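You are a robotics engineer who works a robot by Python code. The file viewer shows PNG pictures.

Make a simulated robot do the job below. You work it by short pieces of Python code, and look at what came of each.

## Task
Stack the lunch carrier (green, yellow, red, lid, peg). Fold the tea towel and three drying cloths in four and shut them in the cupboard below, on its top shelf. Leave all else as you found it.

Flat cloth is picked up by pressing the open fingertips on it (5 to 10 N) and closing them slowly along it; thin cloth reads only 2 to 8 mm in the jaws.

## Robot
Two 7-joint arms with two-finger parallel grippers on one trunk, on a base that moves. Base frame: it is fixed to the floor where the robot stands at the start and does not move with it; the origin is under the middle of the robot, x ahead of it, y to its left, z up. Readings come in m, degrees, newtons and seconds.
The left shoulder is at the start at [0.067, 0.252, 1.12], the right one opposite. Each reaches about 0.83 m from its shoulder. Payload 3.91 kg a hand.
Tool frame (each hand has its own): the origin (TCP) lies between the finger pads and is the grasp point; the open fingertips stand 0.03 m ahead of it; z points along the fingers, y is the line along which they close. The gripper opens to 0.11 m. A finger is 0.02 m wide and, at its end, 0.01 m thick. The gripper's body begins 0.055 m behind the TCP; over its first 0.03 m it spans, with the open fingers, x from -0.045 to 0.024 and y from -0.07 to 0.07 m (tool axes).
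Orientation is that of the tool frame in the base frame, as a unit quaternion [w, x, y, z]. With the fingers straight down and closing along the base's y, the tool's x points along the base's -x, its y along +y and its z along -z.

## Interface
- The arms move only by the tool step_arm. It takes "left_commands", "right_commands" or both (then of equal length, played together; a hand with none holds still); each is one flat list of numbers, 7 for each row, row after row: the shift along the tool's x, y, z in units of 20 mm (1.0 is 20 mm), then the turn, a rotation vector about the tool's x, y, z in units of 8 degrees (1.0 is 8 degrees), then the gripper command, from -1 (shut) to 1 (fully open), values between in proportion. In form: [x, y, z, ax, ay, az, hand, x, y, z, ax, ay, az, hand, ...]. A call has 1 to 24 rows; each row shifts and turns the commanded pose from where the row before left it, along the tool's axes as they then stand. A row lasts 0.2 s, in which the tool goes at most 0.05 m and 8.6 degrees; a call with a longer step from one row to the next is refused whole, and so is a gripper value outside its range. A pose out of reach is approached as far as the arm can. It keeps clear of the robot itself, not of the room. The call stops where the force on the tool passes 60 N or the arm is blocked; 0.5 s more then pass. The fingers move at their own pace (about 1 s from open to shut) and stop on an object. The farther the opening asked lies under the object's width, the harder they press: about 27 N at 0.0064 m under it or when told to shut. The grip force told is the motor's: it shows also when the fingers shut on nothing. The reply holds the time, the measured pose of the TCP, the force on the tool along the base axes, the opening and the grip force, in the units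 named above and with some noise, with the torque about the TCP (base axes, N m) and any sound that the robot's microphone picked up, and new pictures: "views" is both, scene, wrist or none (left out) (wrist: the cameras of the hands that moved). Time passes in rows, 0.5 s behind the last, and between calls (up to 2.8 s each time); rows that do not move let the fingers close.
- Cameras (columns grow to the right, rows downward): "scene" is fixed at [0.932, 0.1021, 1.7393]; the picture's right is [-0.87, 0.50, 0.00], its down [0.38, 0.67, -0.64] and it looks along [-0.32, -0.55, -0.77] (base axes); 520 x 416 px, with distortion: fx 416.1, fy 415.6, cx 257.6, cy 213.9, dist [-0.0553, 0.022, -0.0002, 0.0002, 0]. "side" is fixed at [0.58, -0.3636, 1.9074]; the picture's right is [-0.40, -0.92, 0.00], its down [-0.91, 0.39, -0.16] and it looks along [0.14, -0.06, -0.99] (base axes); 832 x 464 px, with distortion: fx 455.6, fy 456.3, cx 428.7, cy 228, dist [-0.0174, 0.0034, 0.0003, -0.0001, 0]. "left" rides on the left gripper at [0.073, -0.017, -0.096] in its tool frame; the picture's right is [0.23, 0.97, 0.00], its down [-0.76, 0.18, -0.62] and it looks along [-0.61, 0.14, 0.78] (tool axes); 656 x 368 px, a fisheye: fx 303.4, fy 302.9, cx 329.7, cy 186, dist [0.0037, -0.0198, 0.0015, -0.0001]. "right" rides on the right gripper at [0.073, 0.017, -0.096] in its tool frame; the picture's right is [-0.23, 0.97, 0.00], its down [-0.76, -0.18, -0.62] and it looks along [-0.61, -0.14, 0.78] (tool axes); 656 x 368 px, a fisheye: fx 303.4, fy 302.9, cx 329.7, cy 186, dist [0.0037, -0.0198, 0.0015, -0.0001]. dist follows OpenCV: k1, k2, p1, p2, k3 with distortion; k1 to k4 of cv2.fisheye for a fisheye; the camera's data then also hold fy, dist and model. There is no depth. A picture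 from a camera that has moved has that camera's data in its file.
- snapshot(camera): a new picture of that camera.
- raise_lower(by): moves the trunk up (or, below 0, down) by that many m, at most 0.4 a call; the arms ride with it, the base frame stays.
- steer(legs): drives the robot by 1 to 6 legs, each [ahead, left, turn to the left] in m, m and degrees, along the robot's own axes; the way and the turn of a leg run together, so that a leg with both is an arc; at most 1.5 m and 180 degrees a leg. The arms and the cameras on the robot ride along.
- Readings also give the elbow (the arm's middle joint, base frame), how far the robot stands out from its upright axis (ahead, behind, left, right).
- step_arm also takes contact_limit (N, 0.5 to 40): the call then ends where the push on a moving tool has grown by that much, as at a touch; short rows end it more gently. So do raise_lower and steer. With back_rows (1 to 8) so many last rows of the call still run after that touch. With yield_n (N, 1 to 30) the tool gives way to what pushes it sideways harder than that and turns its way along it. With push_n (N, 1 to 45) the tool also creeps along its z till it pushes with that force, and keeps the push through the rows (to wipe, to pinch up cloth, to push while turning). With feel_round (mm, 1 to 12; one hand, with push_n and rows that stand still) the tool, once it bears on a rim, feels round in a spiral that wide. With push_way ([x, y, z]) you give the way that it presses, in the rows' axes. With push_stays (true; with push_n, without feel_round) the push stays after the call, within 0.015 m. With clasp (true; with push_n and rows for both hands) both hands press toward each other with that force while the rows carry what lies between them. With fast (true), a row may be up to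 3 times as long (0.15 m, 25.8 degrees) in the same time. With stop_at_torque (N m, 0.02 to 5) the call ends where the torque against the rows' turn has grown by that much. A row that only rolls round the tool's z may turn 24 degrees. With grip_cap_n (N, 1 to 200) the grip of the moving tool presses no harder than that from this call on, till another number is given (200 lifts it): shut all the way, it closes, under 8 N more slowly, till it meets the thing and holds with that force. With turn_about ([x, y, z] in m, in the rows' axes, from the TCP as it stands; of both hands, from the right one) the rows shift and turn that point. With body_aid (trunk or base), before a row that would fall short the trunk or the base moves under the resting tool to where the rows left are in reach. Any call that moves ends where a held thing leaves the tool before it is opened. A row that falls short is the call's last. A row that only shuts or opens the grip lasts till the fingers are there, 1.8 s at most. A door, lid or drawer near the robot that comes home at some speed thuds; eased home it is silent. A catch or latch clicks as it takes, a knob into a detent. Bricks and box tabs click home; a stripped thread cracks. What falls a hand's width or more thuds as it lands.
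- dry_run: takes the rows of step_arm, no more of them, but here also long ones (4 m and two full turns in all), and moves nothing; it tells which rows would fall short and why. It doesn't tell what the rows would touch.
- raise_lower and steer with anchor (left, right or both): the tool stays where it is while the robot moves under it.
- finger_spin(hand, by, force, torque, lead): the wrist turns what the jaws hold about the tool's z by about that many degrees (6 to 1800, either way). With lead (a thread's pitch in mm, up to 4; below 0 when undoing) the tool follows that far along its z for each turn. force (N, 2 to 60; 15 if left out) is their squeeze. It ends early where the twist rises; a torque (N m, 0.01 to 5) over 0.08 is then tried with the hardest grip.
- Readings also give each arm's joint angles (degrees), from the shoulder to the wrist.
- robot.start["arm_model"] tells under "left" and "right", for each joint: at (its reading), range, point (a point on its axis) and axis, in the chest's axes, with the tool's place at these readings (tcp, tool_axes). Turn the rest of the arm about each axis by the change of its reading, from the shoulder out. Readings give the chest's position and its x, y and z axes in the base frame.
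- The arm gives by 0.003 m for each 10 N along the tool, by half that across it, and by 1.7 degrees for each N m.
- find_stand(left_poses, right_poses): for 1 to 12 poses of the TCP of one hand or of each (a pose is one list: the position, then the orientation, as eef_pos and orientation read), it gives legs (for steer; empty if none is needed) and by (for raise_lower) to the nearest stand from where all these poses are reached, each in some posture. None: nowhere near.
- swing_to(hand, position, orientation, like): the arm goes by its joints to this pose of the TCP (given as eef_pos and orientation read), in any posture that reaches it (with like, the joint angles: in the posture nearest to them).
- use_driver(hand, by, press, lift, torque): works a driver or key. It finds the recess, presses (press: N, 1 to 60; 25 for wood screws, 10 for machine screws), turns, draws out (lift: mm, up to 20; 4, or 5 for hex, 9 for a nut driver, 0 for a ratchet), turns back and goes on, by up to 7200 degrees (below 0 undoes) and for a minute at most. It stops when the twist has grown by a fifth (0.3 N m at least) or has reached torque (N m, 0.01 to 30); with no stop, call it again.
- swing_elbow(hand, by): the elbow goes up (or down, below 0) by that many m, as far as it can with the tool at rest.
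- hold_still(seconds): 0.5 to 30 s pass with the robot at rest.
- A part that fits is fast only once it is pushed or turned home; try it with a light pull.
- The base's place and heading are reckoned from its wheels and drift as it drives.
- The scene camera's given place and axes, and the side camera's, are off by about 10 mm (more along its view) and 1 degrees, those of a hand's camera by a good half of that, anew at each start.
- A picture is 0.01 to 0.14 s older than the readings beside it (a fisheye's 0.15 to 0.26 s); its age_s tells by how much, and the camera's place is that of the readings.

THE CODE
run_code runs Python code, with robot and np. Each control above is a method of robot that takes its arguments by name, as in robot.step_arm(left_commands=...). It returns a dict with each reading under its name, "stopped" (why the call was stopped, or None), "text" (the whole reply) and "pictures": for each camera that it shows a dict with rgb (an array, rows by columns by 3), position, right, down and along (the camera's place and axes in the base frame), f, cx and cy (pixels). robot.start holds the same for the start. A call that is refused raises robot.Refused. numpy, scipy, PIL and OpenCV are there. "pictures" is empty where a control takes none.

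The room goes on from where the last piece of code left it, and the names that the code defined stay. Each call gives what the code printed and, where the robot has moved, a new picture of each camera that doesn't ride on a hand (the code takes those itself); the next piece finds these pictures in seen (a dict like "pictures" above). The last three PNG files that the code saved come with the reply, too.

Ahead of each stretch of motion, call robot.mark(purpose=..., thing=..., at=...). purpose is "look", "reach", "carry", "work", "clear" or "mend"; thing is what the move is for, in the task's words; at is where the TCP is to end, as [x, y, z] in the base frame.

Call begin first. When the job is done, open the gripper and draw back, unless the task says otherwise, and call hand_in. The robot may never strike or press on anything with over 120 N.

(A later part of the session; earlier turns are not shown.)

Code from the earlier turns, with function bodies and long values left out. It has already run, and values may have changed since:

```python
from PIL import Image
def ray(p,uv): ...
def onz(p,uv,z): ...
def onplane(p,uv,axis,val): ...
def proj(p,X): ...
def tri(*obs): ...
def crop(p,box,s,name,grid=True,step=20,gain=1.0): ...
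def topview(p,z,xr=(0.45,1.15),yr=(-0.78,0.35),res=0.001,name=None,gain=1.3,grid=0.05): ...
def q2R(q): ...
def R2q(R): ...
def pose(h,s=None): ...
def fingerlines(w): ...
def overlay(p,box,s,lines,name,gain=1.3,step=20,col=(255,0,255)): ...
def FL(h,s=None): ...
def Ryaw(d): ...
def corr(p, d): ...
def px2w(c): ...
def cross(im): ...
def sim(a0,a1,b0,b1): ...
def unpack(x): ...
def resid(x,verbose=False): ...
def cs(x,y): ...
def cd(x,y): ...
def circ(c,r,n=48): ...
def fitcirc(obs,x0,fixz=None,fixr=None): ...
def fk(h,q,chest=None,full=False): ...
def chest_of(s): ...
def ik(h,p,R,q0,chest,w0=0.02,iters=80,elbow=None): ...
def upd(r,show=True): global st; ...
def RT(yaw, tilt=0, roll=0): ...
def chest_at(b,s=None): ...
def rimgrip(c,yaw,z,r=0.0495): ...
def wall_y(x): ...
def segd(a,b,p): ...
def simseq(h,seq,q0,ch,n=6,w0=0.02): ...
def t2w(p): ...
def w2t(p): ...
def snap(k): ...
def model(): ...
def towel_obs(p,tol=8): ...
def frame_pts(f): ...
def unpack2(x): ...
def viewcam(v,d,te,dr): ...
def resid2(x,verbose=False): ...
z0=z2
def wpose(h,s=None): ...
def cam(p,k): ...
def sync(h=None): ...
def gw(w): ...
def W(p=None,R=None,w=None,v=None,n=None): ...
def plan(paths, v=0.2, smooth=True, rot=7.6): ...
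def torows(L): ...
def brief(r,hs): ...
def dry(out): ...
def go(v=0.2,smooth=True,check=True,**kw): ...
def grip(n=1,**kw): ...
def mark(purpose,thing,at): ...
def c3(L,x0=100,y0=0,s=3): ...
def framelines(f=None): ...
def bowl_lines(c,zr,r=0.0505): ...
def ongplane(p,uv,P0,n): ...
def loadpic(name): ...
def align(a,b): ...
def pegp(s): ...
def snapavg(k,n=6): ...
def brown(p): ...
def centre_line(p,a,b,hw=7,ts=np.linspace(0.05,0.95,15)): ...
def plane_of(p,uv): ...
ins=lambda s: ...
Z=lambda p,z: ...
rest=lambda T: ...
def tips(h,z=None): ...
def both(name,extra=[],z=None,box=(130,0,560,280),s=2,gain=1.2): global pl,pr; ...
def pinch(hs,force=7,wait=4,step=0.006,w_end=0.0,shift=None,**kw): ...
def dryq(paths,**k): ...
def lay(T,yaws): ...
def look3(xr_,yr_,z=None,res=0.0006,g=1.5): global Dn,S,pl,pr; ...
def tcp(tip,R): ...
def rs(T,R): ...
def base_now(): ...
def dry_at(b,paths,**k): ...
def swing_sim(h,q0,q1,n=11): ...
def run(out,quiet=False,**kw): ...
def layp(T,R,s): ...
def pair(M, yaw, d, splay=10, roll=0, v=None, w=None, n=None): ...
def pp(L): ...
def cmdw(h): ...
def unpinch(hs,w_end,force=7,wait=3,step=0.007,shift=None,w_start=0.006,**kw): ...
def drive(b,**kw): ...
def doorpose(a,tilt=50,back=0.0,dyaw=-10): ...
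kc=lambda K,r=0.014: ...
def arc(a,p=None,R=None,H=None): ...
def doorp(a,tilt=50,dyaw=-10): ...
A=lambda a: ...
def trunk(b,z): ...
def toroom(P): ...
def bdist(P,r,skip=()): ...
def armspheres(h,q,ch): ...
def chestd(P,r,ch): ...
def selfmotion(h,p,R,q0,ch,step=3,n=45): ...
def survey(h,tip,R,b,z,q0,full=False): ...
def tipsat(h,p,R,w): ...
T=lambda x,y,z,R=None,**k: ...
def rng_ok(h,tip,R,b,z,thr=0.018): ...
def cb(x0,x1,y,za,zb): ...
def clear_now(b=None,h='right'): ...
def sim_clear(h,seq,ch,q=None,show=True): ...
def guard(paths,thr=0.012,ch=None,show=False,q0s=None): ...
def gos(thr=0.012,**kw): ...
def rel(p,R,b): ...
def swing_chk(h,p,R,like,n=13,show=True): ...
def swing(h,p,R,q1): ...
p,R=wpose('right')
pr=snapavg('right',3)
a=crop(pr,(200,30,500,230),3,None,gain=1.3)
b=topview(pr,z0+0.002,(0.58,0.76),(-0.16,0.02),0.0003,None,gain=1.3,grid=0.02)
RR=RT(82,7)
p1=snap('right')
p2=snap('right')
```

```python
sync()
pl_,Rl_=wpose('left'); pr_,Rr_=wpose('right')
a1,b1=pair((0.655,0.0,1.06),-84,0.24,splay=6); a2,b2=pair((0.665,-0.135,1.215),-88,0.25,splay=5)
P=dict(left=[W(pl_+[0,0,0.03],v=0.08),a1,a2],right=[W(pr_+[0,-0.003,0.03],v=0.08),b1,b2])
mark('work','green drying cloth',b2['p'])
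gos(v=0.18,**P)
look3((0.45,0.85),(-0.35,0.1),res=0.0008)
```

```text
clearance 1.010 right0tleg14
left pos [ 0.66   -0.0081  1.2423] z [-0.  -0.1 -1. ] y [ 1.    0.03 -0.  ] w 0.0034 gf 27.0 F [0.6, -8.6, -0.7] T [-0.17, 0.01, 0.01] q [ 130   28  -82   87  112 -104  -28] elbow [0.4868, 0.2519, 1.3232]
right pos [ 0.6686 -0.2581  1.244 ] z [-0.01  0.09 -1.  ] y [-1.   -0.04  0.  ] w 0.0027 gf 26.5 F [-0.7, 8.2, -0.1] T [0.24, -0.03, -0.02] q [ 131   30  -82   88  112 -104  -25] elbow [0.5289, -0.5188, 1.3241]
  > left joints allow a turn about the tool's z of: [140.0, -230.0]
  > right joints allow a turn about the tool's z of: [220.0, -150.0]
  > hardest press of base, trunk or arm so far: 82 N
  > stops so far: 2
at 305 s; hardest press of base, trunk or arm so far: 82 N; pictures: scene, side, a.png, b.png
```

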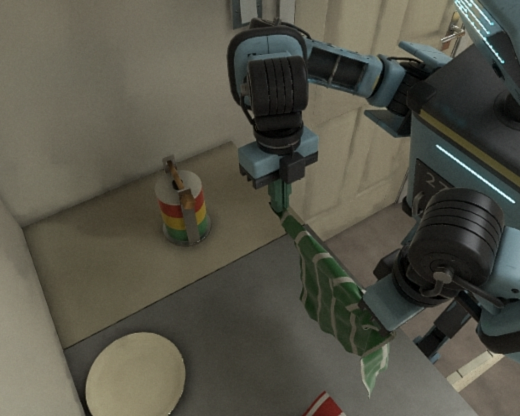

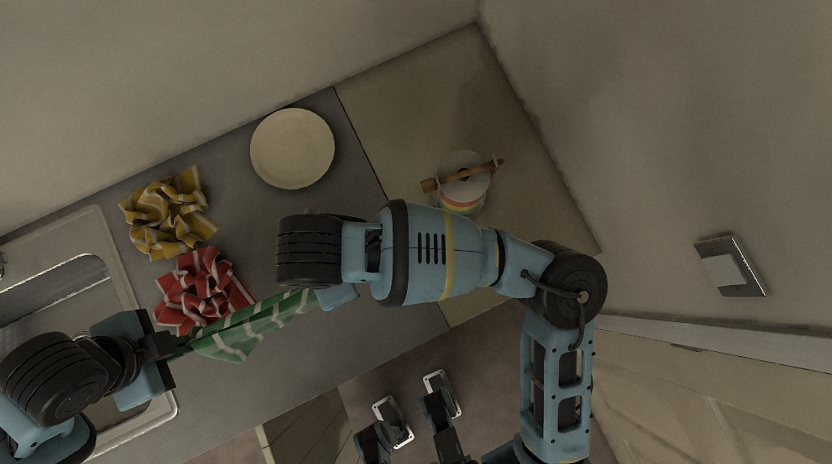

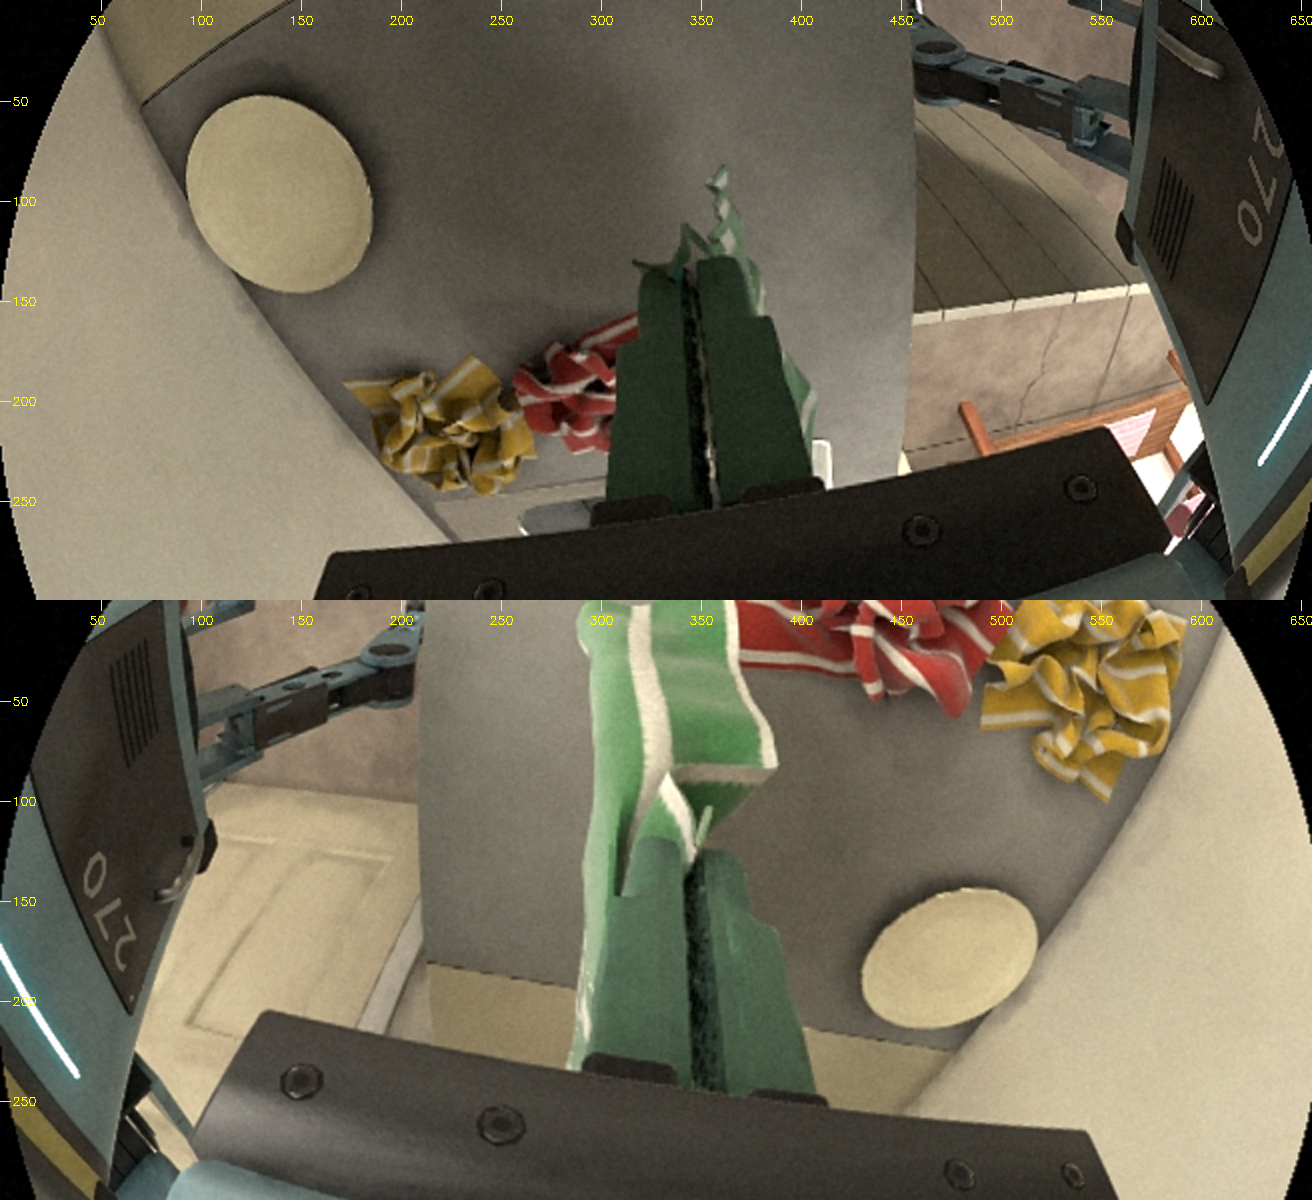

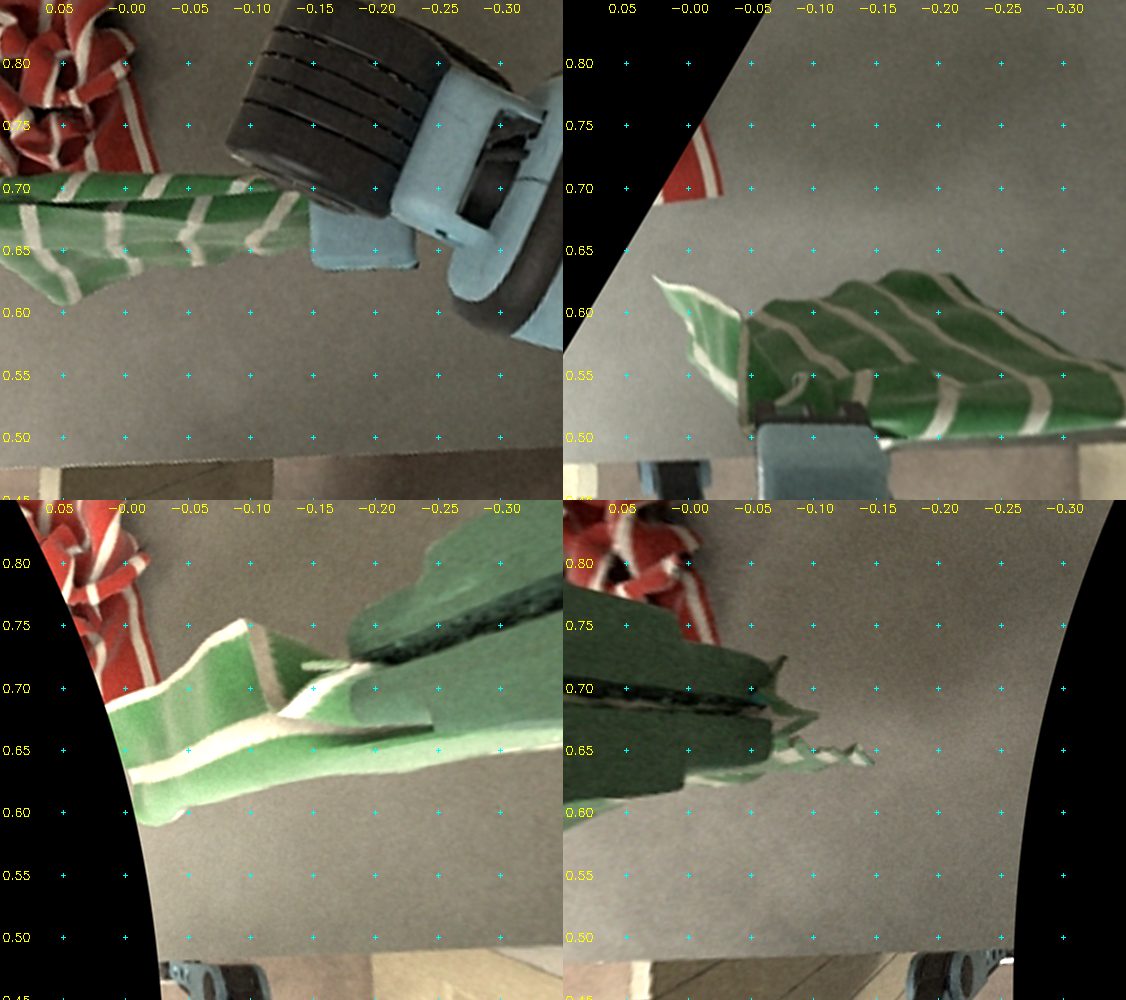

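```python
S=snapavg('scene',6); Dn=snapavg('side',6); pl=snapavg('left',4); pr=snapavg('right',4)
a=crop(S,(250,180,430,416),4,None,gain=1.5); b=crop(pl,(260,0,440,236),4,None,gain=0.9)
Image.fromarray(np.hstack([a,b])).save('a.png')
crop(Dn,(150,260,350,390),6,'b.png',gain=1.7)
print('bottom-left',tri((S,(370,396)),(pl,(367,1))))
print('bottom-right',tri((S,(302,301)),(pr,(361,82))))
print('pleat bottom',tri((Dn,(243,362)),(pl,(295,27))))
```

```text
bottom-left (array([0.6722, 0.0351, 1.0449]), [0.0035, 0.0035])
bottom-right (array([ 0.6461, -0.1795,  0.9797]), [0.0028, 0.0028])
pleat bottom (array([ 0.6094, -0.0105,  1.044 ]), [0.0055, 0.0055])
at 307 s; hardest press of base, trunk or arm so far: 82 N; pictures: a.png, b.png
```

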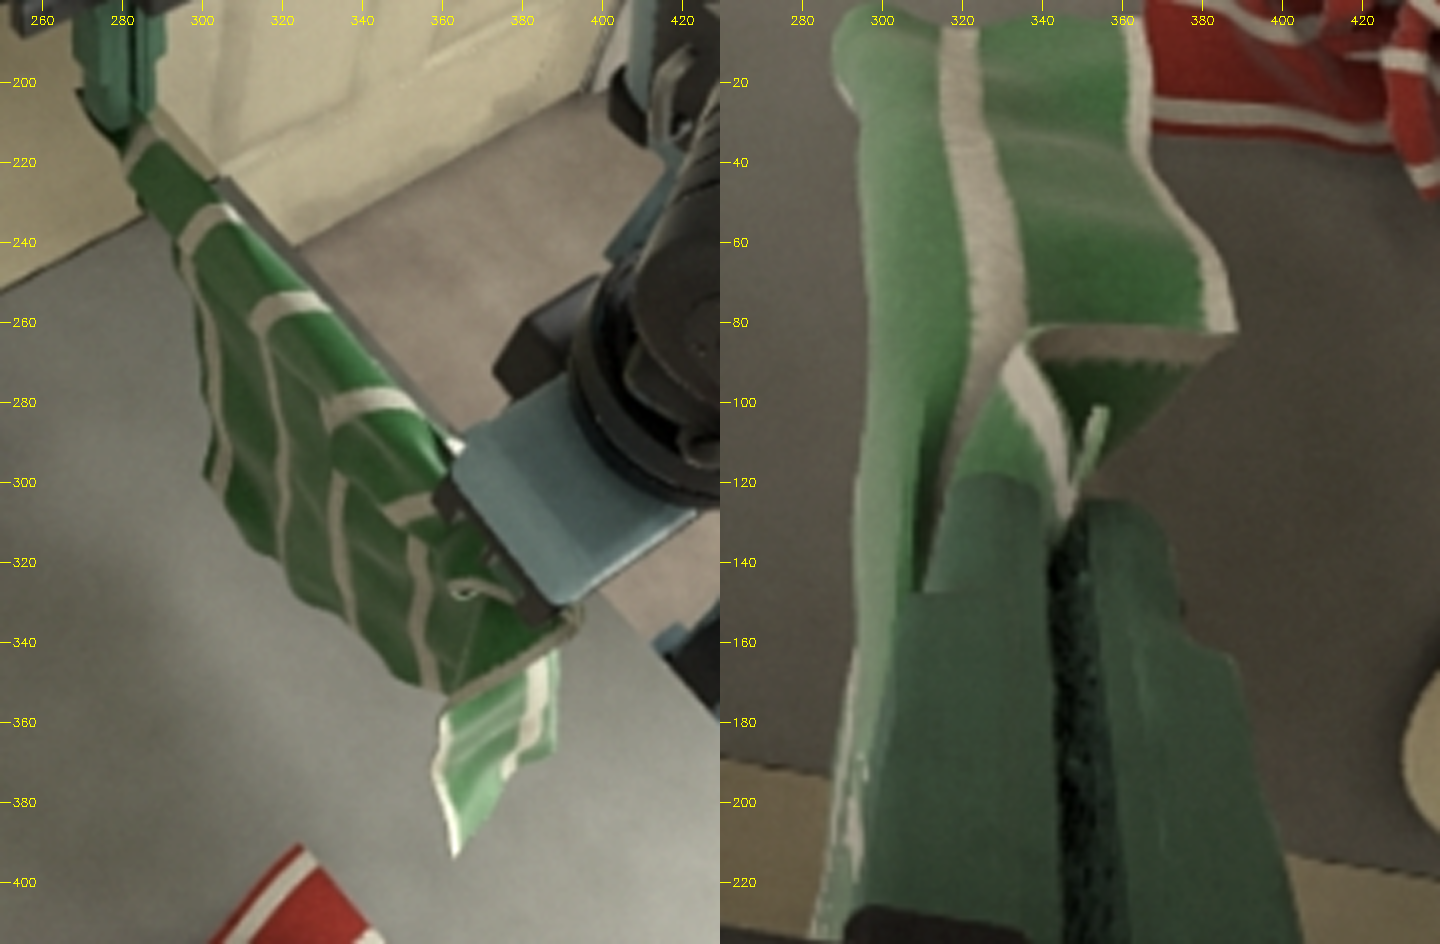

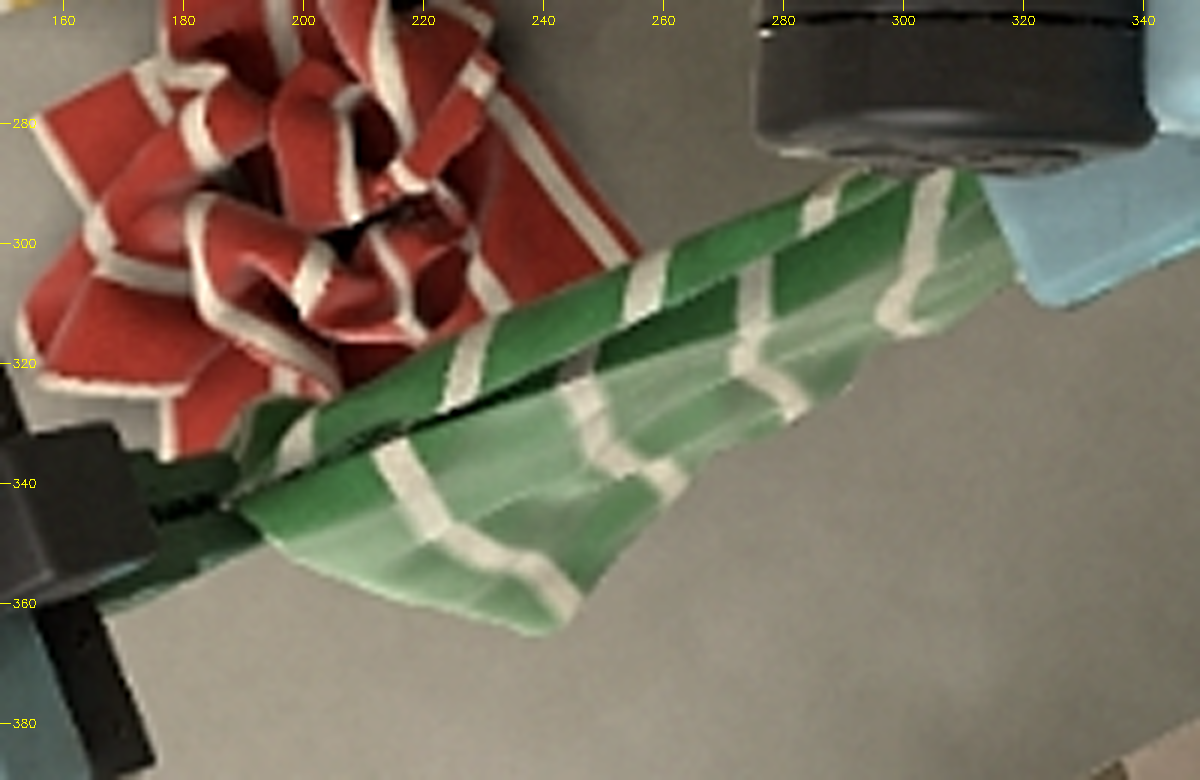

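```python
def pair2(M,yaw,d,sl=5,sr=5,v=None,w=None,n=None):
    return pair(M,yaw,d,sl,v=v,w=w,n=n)[0],pair(M,yaw,d,sr,v=v,w=w,n=n)[1]
L=[pair2((0.56,-0.165,1.17),-88,0.243,5,0,v=0.15),pair2((0.555,-0.17,1.13),-88,0.243,5,0,v=0.12),pair2((0.65,-0.175,1.02),-88,0.243,5,-4,v=0.12),pair2((0.735,-0.175,0.945),-88,0.243,5,-6,v=0.12),pair2((0.755,-0.175,0.932),-88,0.243,5,-6,v=0.08)]
print(guard(pp(L),None,show=True))
mark('mend','green drying cloth',L[-1][0]['p'])
gos(thr=0.025,**pp(L))
look3((0.45,0.87),(-0.38,0.04),res=0.0007)
```

```text
left 0 [ 0.556 -0.041  1.2  ] min 1.138 lwall0 [130  31 -81 111 115 -96  -7] elbow [0.48 0.27 1.32] err 0.000
   left 1 [ 0.551 -0.046  1.16 ] min 1.138 lwall0 [127  31 -84 116 111 -92  -5] elbow [0.49 0.27 1.3 ] err 0.000
   left 2 [ 0.646 -0.051  1.05 ] min 1.103 rwall13 [115  26 -92 100  97 -85 -18] elbow [0.51 0.24 1.24] err 0.000
   left 3 [ 0.731 -0.051  0.975] min 1.028 tleg13 [108  18 -96  77  93 -80 -33] elbow [0.53 0.2  1.2 ] err 0.000
   left 4 [ 0.751 -0.051  0.962] min 1.015 tleg14 [106  15 -96  70  93 -79 -37] elbow [0.54 0.18 1.19] err 0.000
   right 0 [ 0.564 -0.286  1.2  ] min 1.142 lwall0 [ 131   41  -82  116  116 -102   -9] elbow [ 0.5  -0.58  1.31] err 0.000
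   right 1 [ 0.559 -0.291  1.16 ] min 1.142 lwall0 [127  43 -84 122 112 -99  -8] elbow [ 0.5  -0.59  1.29] err 0.000
   right 2 [ 0.654 -0.294  1.05 ] min 1.098 rwall14 [116  38 -93 107  94 -93 -20] elbow [ 0.53 -0.56  1.24] err 0.000
   right 3 [ 0.739 -0.293  0.975] min 1.021 tleg14 [109  29 -98  84  88 -88 -33] elbow [ 0.55 -0.52  1.2 ] err 0.000
   right 4 [ 0.759 -0.293  0.962] min 1.008 tleg14 [108  27 -98  78  87 -86 -37] elbow [ 0.56 -0.5   1.2 ] err 0.000
(np.float64(1.0077421851378143), 'right4tleg14')
clearance 1.008 right4tleg14
left pos [ 0.7485 -0.0533  0.9597] z [ 0.   -0.09 -1.  ] y [ 1.    0.03 -0.  ] w 0.0034 gf 27.4 F [0.4, -5.0, -0.7] T [-0.15, 0.03, 0.01] q [105  17 -95  71  92 -79 -37] elbow [0.5321, 0.1919, 1.1849]
right pos [ 0.7575 -0.2924  0.9613] z [-0.  -0.1 -1. ] y [-1.   -0.04  0.  ] w 0.0027 gf 27.2 F [0.1, 4.3, 0.0] T [0.26, 0.04, -0.01] q [108  26 -98  78  88 -86 -37] elbow [0.5591, -0.498, 1.198]
  > left joints allow a turn about the tool's z of: [130.0, -210.0]
  > right joints allow a turn about the tool's z of: [210.0, -130.0]
  > hardest press of base, trunk or arm so far: 82 N
  > stops so far: 2
at 312 s; hardest press of base, trunk or arm so far: 82 N; pictures: scene, side, a.png, b.png
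```

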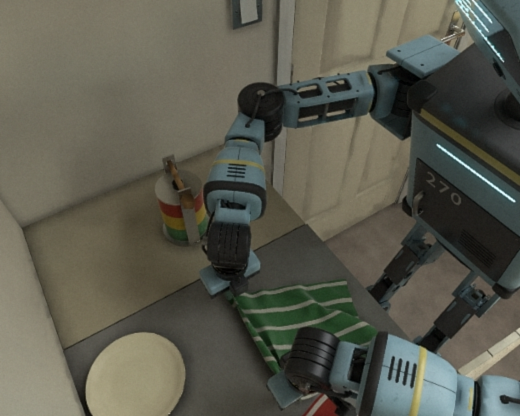

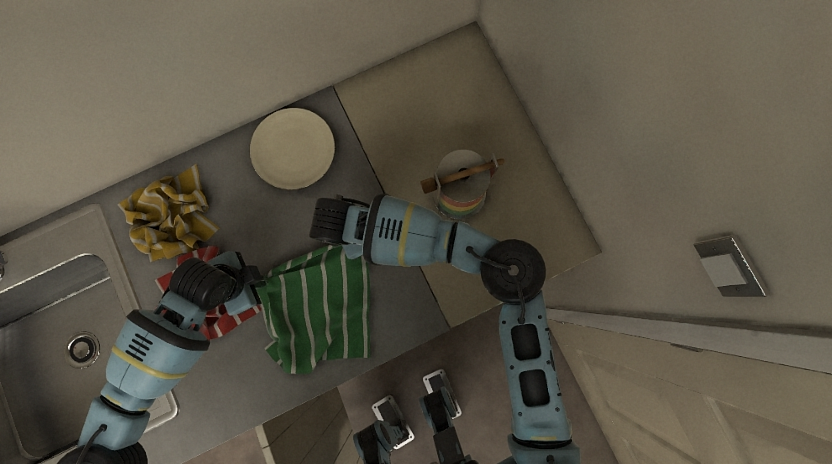

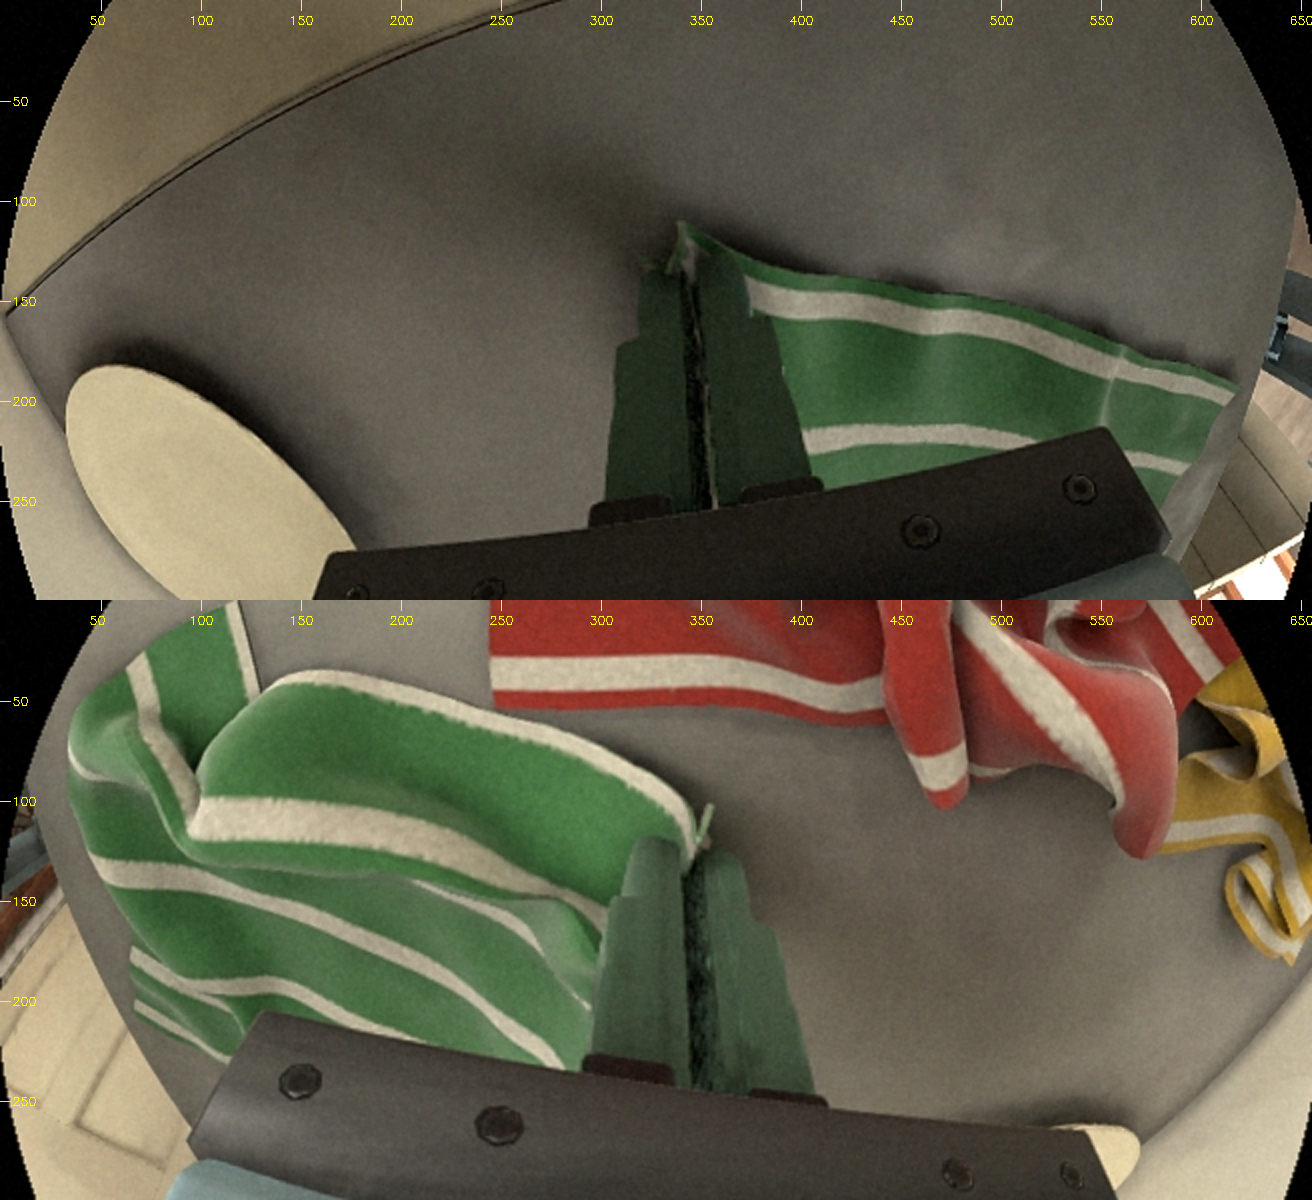

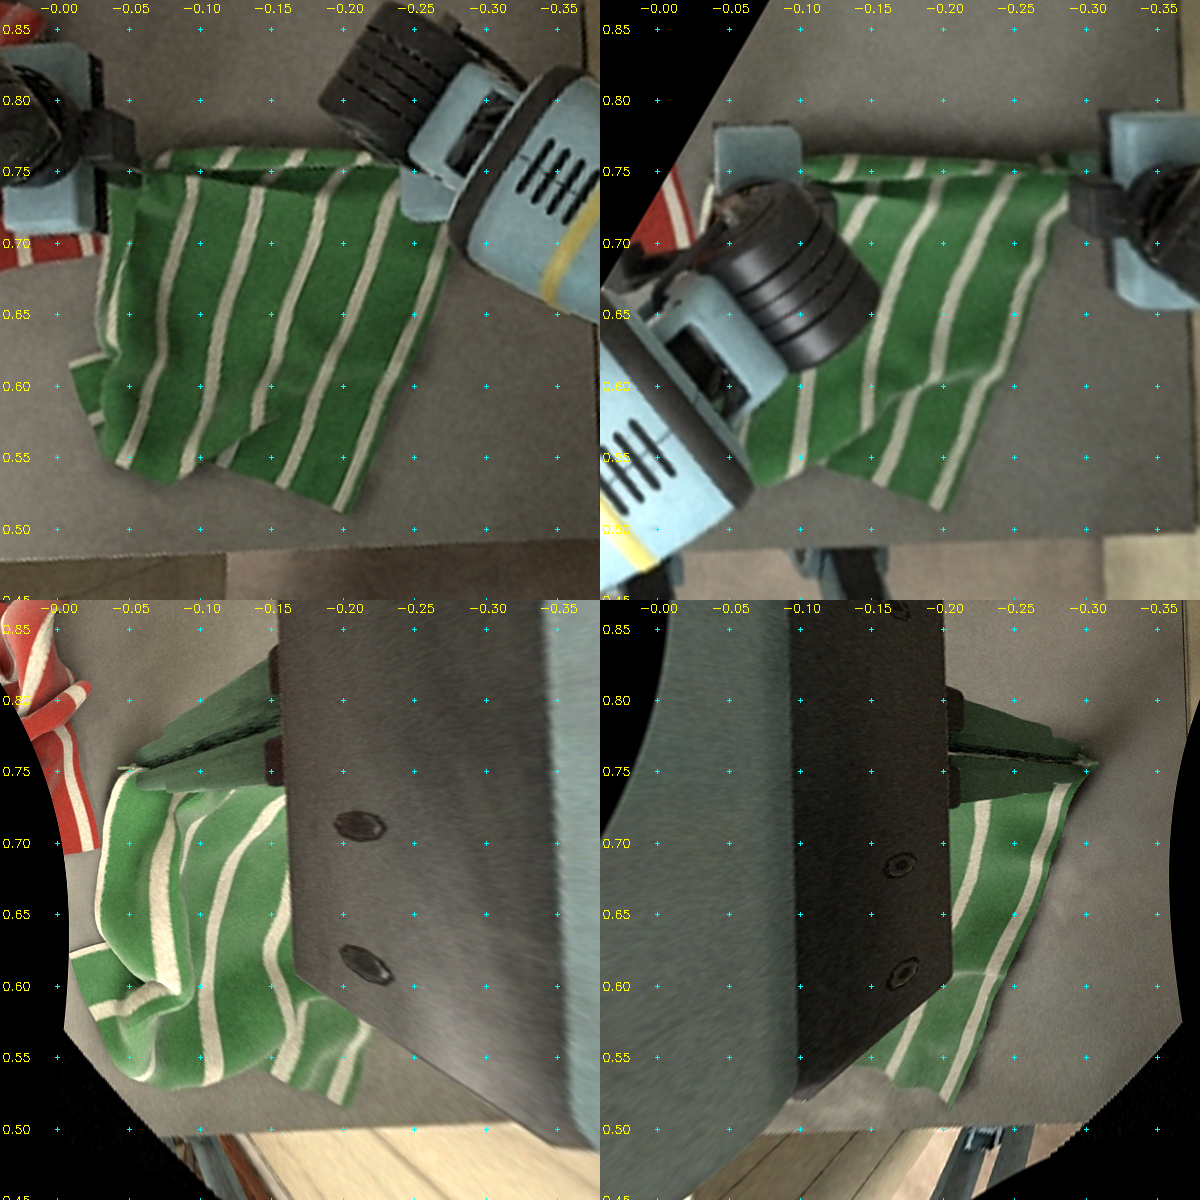

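```python
def toroom(P): return (np.asarray(P)-np.array([0.5,-0.14,0]))@Ryaw(2.2)
print(clear_now(),clear_now(h='left'))
sync('left'); p,R=wpose('left')
mark('mend','green drying cloth',p+[0.02,0,-0.017])
go(left=[W(p+[0,-0.003,-0.014],v=0.05)],smooth=False)
r=unpinch(['left'],0.05,force=5,wait=2,step=0.007,w_start=0.004,shift={'left':(0.024,0,0)})
look3((0.45,0.87),(-0.38,0.04),res=0.0007)
```

```text
((np.float64(0.03383675886177178), 'peg12'), array([ 0.56 , -0.505,  1.198])) ((np.float64(0.09199525665787048), 'counter13'), array([0.535, 0.184, 1.184]))
left pos [ 0.7494 -0.0548  0.9459] z [ 0.   -0.09 -1.  ] y [ 1.    0.03 -0.  ] w 0.0034 gf 27.1 F [0.1, -4.3, -0.2] T [-0.07, -0.01, 0.02] q [104  16 -96  70  91 -78 -37] elbow [0.5322, 0.1881, 1.1771]
  > left joints allow a turn about the tool's z of: [130.0, -210.0]
  > hardest press of base, trunk or arm so far: 82 N
  > stops so far: 2
left pos [ 0.7734 -0.0539  0.9404] z [-0.   -0.09 -1.  ] y [ 1.    0.04 -0.01] w 0.0505 gf 0.3 F [-1.0, 0.4, 5.5] T [0.06, 0.21, 0.0] q [103  12 -95  60  92 -78 -43] elbow [0.5369, 0.166, 1.171]
  > left joints allow a turn about the tool's z of: [120.0, -210.0]
  > hardest press of base, trunk or arm so far: 82 N
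  > stops so far: 2
at 315 s; hardest press of base, trunk or arm so far: 82 N; pictures: scene, side, a.png, b.png
```

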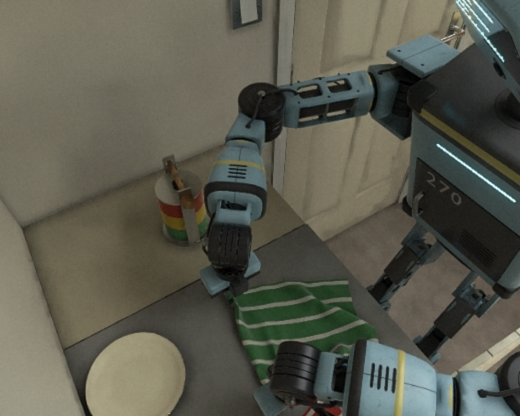

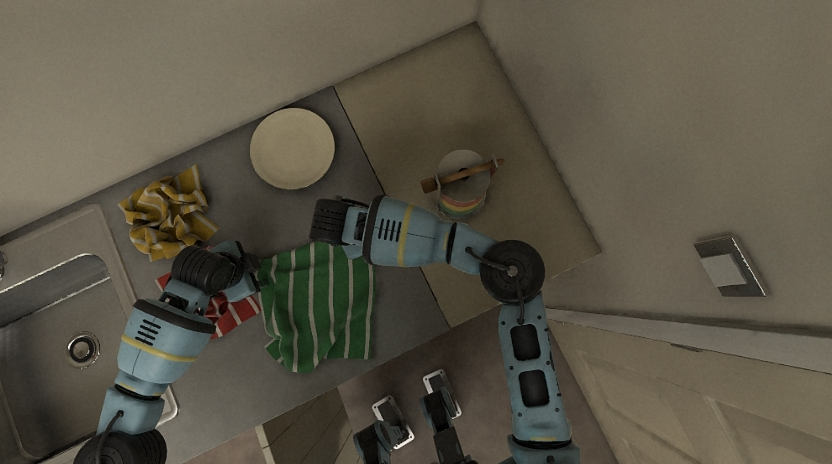

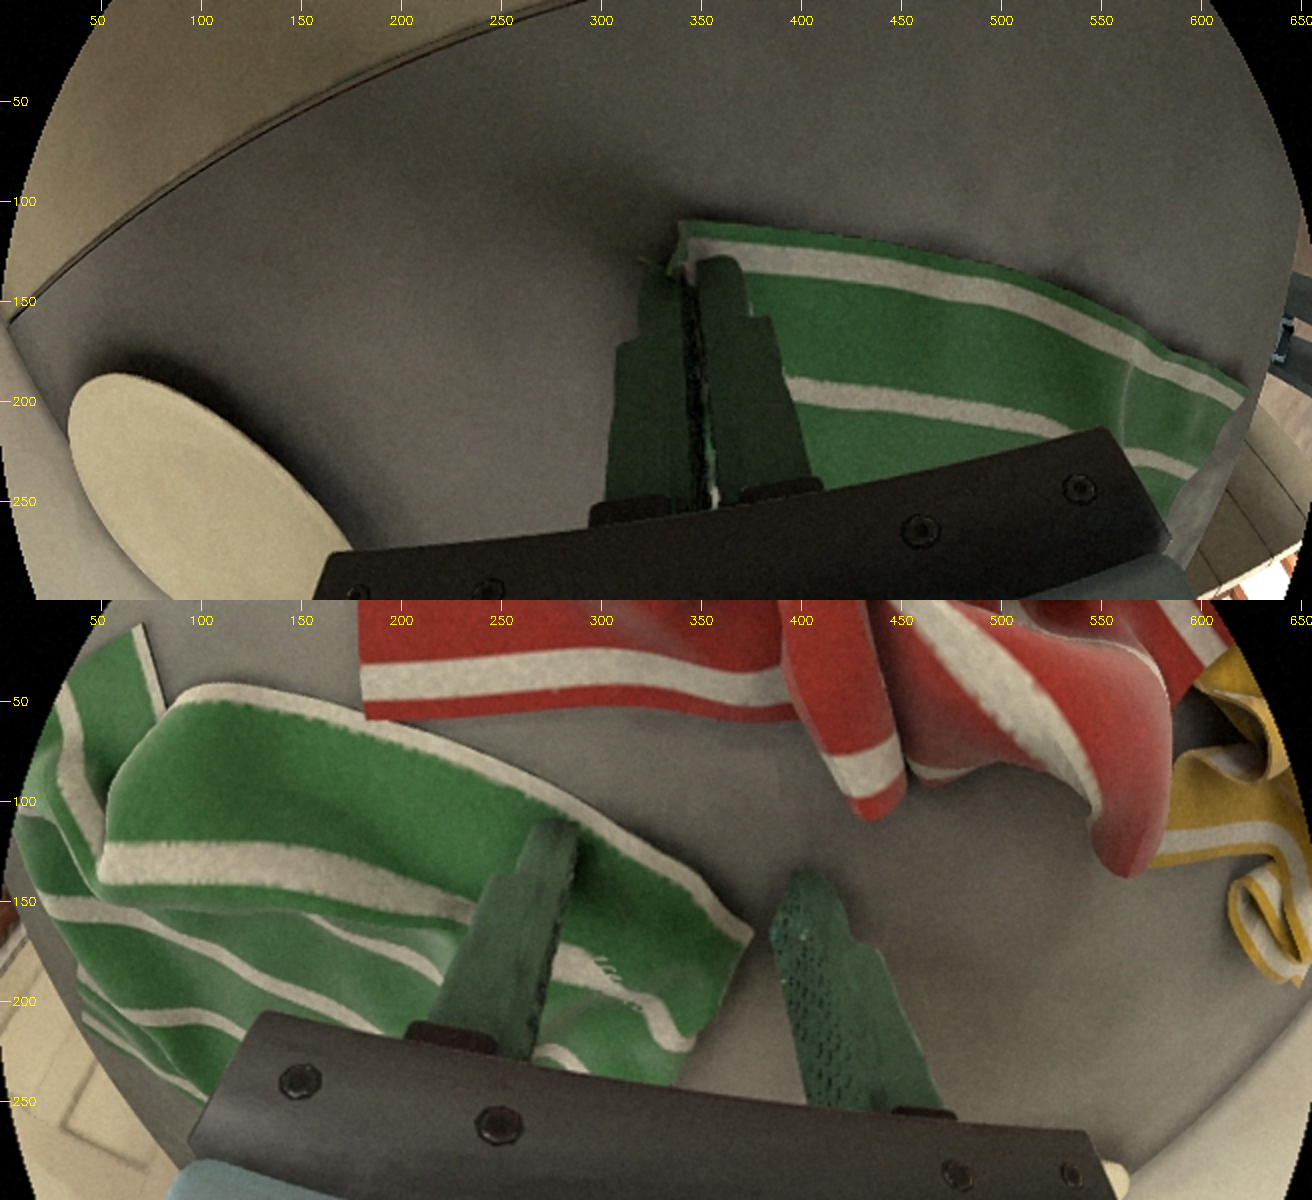

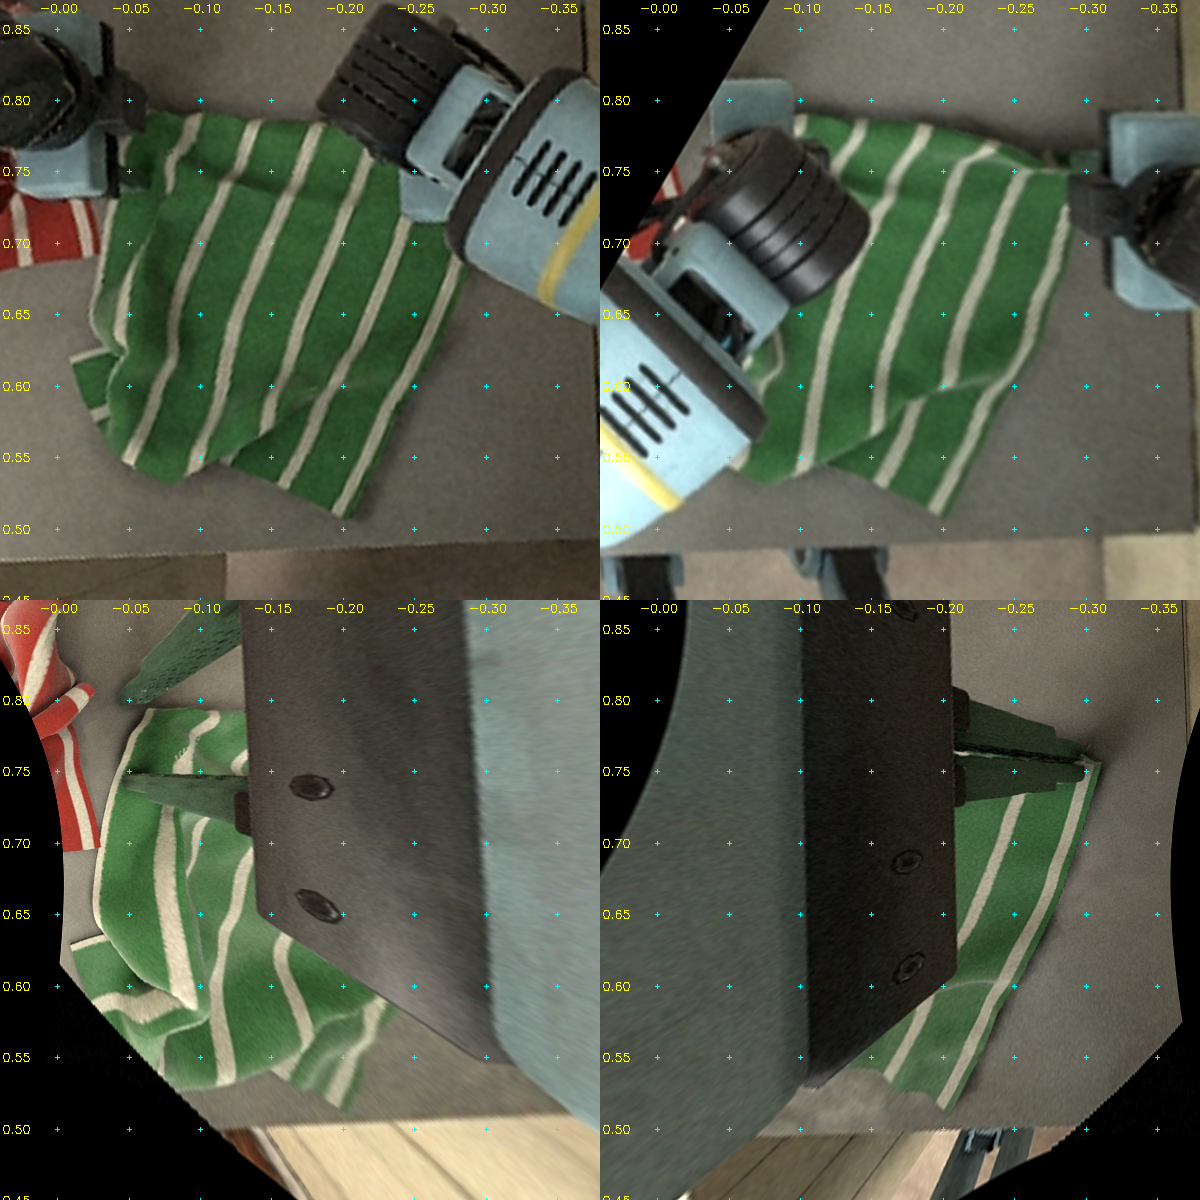

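```python
sync('left'); p,R=wpose('left'); RL=RT(-108,5)
mark('mend','green drying cloth',tcp((0.759,-0.066,0.912),RL))
gos(left=[W(p+[0,0,0.018],v=0.08),W(tcp((0.759,-0.066,0.932),RL),RL,0.044)],smooth=False)
pl=snapavg('left',3)
def plan_tips(h,tip,R,w): return tipsat(h,tcp(tip,R),R,w)
a=overlay(pl,(200,30,500,230),3,plan_tips('left',(0.759,-0.066,0.912),RL,0.044),None,gain=1.1); b=topview(pl,z0+0.002,(0.66,0.84),(-0.17,0.01),0.0003,None,gain=1.1,grid=0.02)
Image.fromarray(np.hstack([a,b[:600]])).save('a.png')
```

```text
clearance 0.083 left0counter13
left pos [ 0.7596 -0.0634  0.9593] z [-0.02 -0.08 -1.  ] y [ 0.95 -0.31  0.  ] w 0.0442 gf 0.1 F [0.4, -0.2, -0.3] T [0.0, 0.06, 0.0] q [104  13 -93  65  92 -82 -60] elbow [0.537, 0.1692, 1.1779]
  > left joints allow a turn about the tool's z of: [110.0, -230.0]
  > hardest press of base, trunk or arm so far: 82 N
  > stops so far: 2
at 317 s; hardest press of base, trunk or arm so far: 82 N; pictures: scene, side, a.png
```

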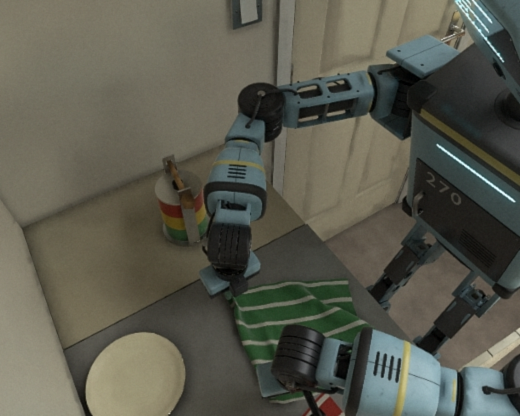

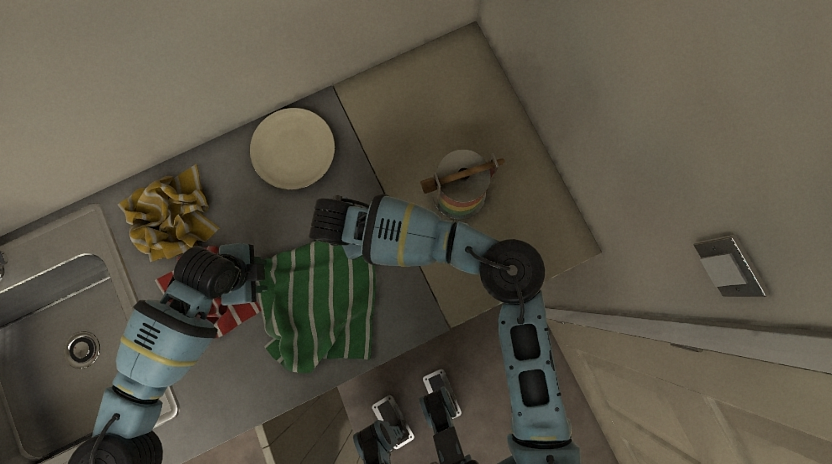

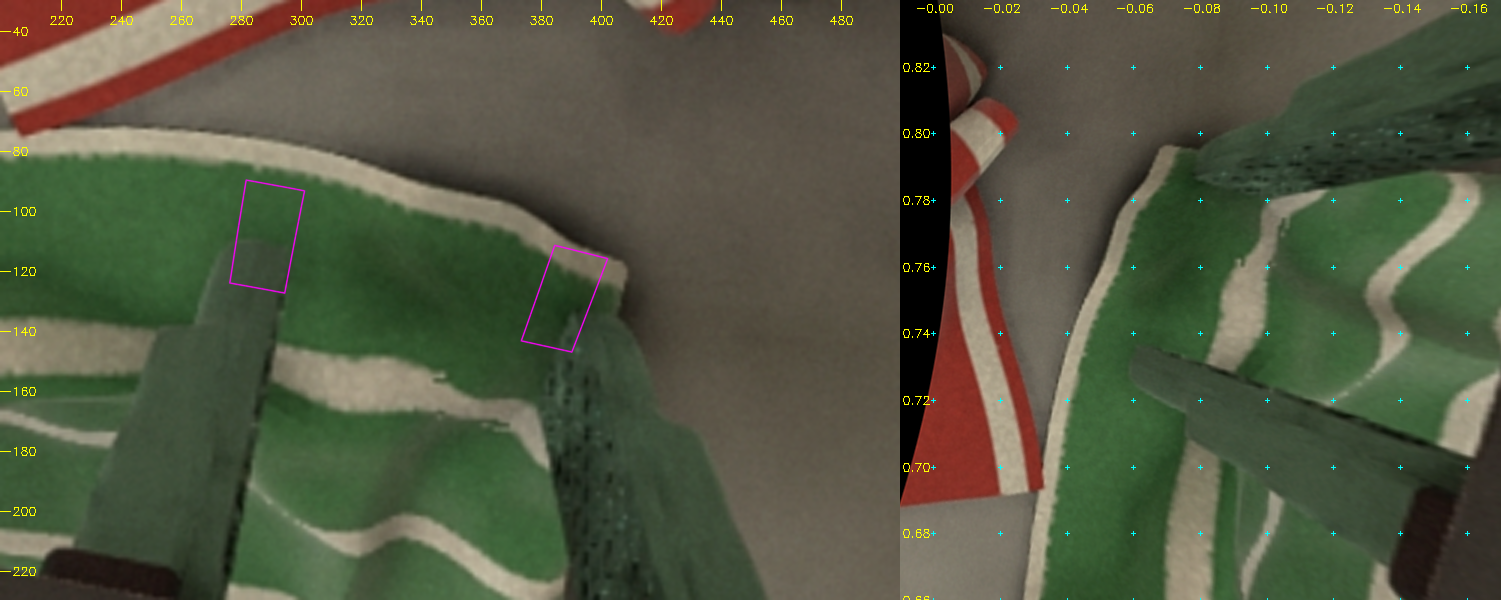

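```python
RL=RT(-112,5)
gos(left=[W(tcp((0.759,-0.0705,0.9145),RL),RL,v=0.05)],smooth=False)
p1=snap('left')
r=pinch(['left'],force=7,wait=3,step=0.006)
p2=snap('left')
Image.fromarray(np.hstack([crop(x,(200,30,500,230),3,None,gain=1.1) for x in(p1,p2)])).save('a.png')
```

```text
clearance 0.079 left0counter14
left pos [ 0.7597 -0.0678  0.942 ] z [-0.03 -0.08 -1.  ] y [ 0.93 -0.37  0.01] w 0.0442 gf 0.0 F [0.1, -0.5, -0.1] T [0.03, 0.02, 0.01] q [102  12 -93  63  91 -81 -64] elbow [0.537, 0.1621, 1.1681]
  > left joints allow a turn about the tool's z of: [100.0, -240.0]
  > hardest press of base, trunk or arm so far: 82 N
  > stops so far: 2
left pos [ 0.76   -0.068   0.9408] z [-0.02 -0.08 -1.  ] y [ 0.93 -0.37  0.01] w 0.0024 gf 27.1 F [0.7, -0.3, 6.2] T [0.06, 0.03, -0.01] q [102  12 -93  63  90 -81 -64] elbow [0.537, 0.162, 1.167]
  > left_mean force: [0.55, -0.3, 6.87]
  > right_mean force: [0.28, -0.68, -0.21]
  > left joints allow a turn about the tool's z of: [100.0, -230.0]
  > hardest press of base, trunk or arm so far: 82 N
  > stops so far: 2
at 322 s; hardest press of base, trunk or arm so far: 82 N; pictures: scene, side, a.png
```

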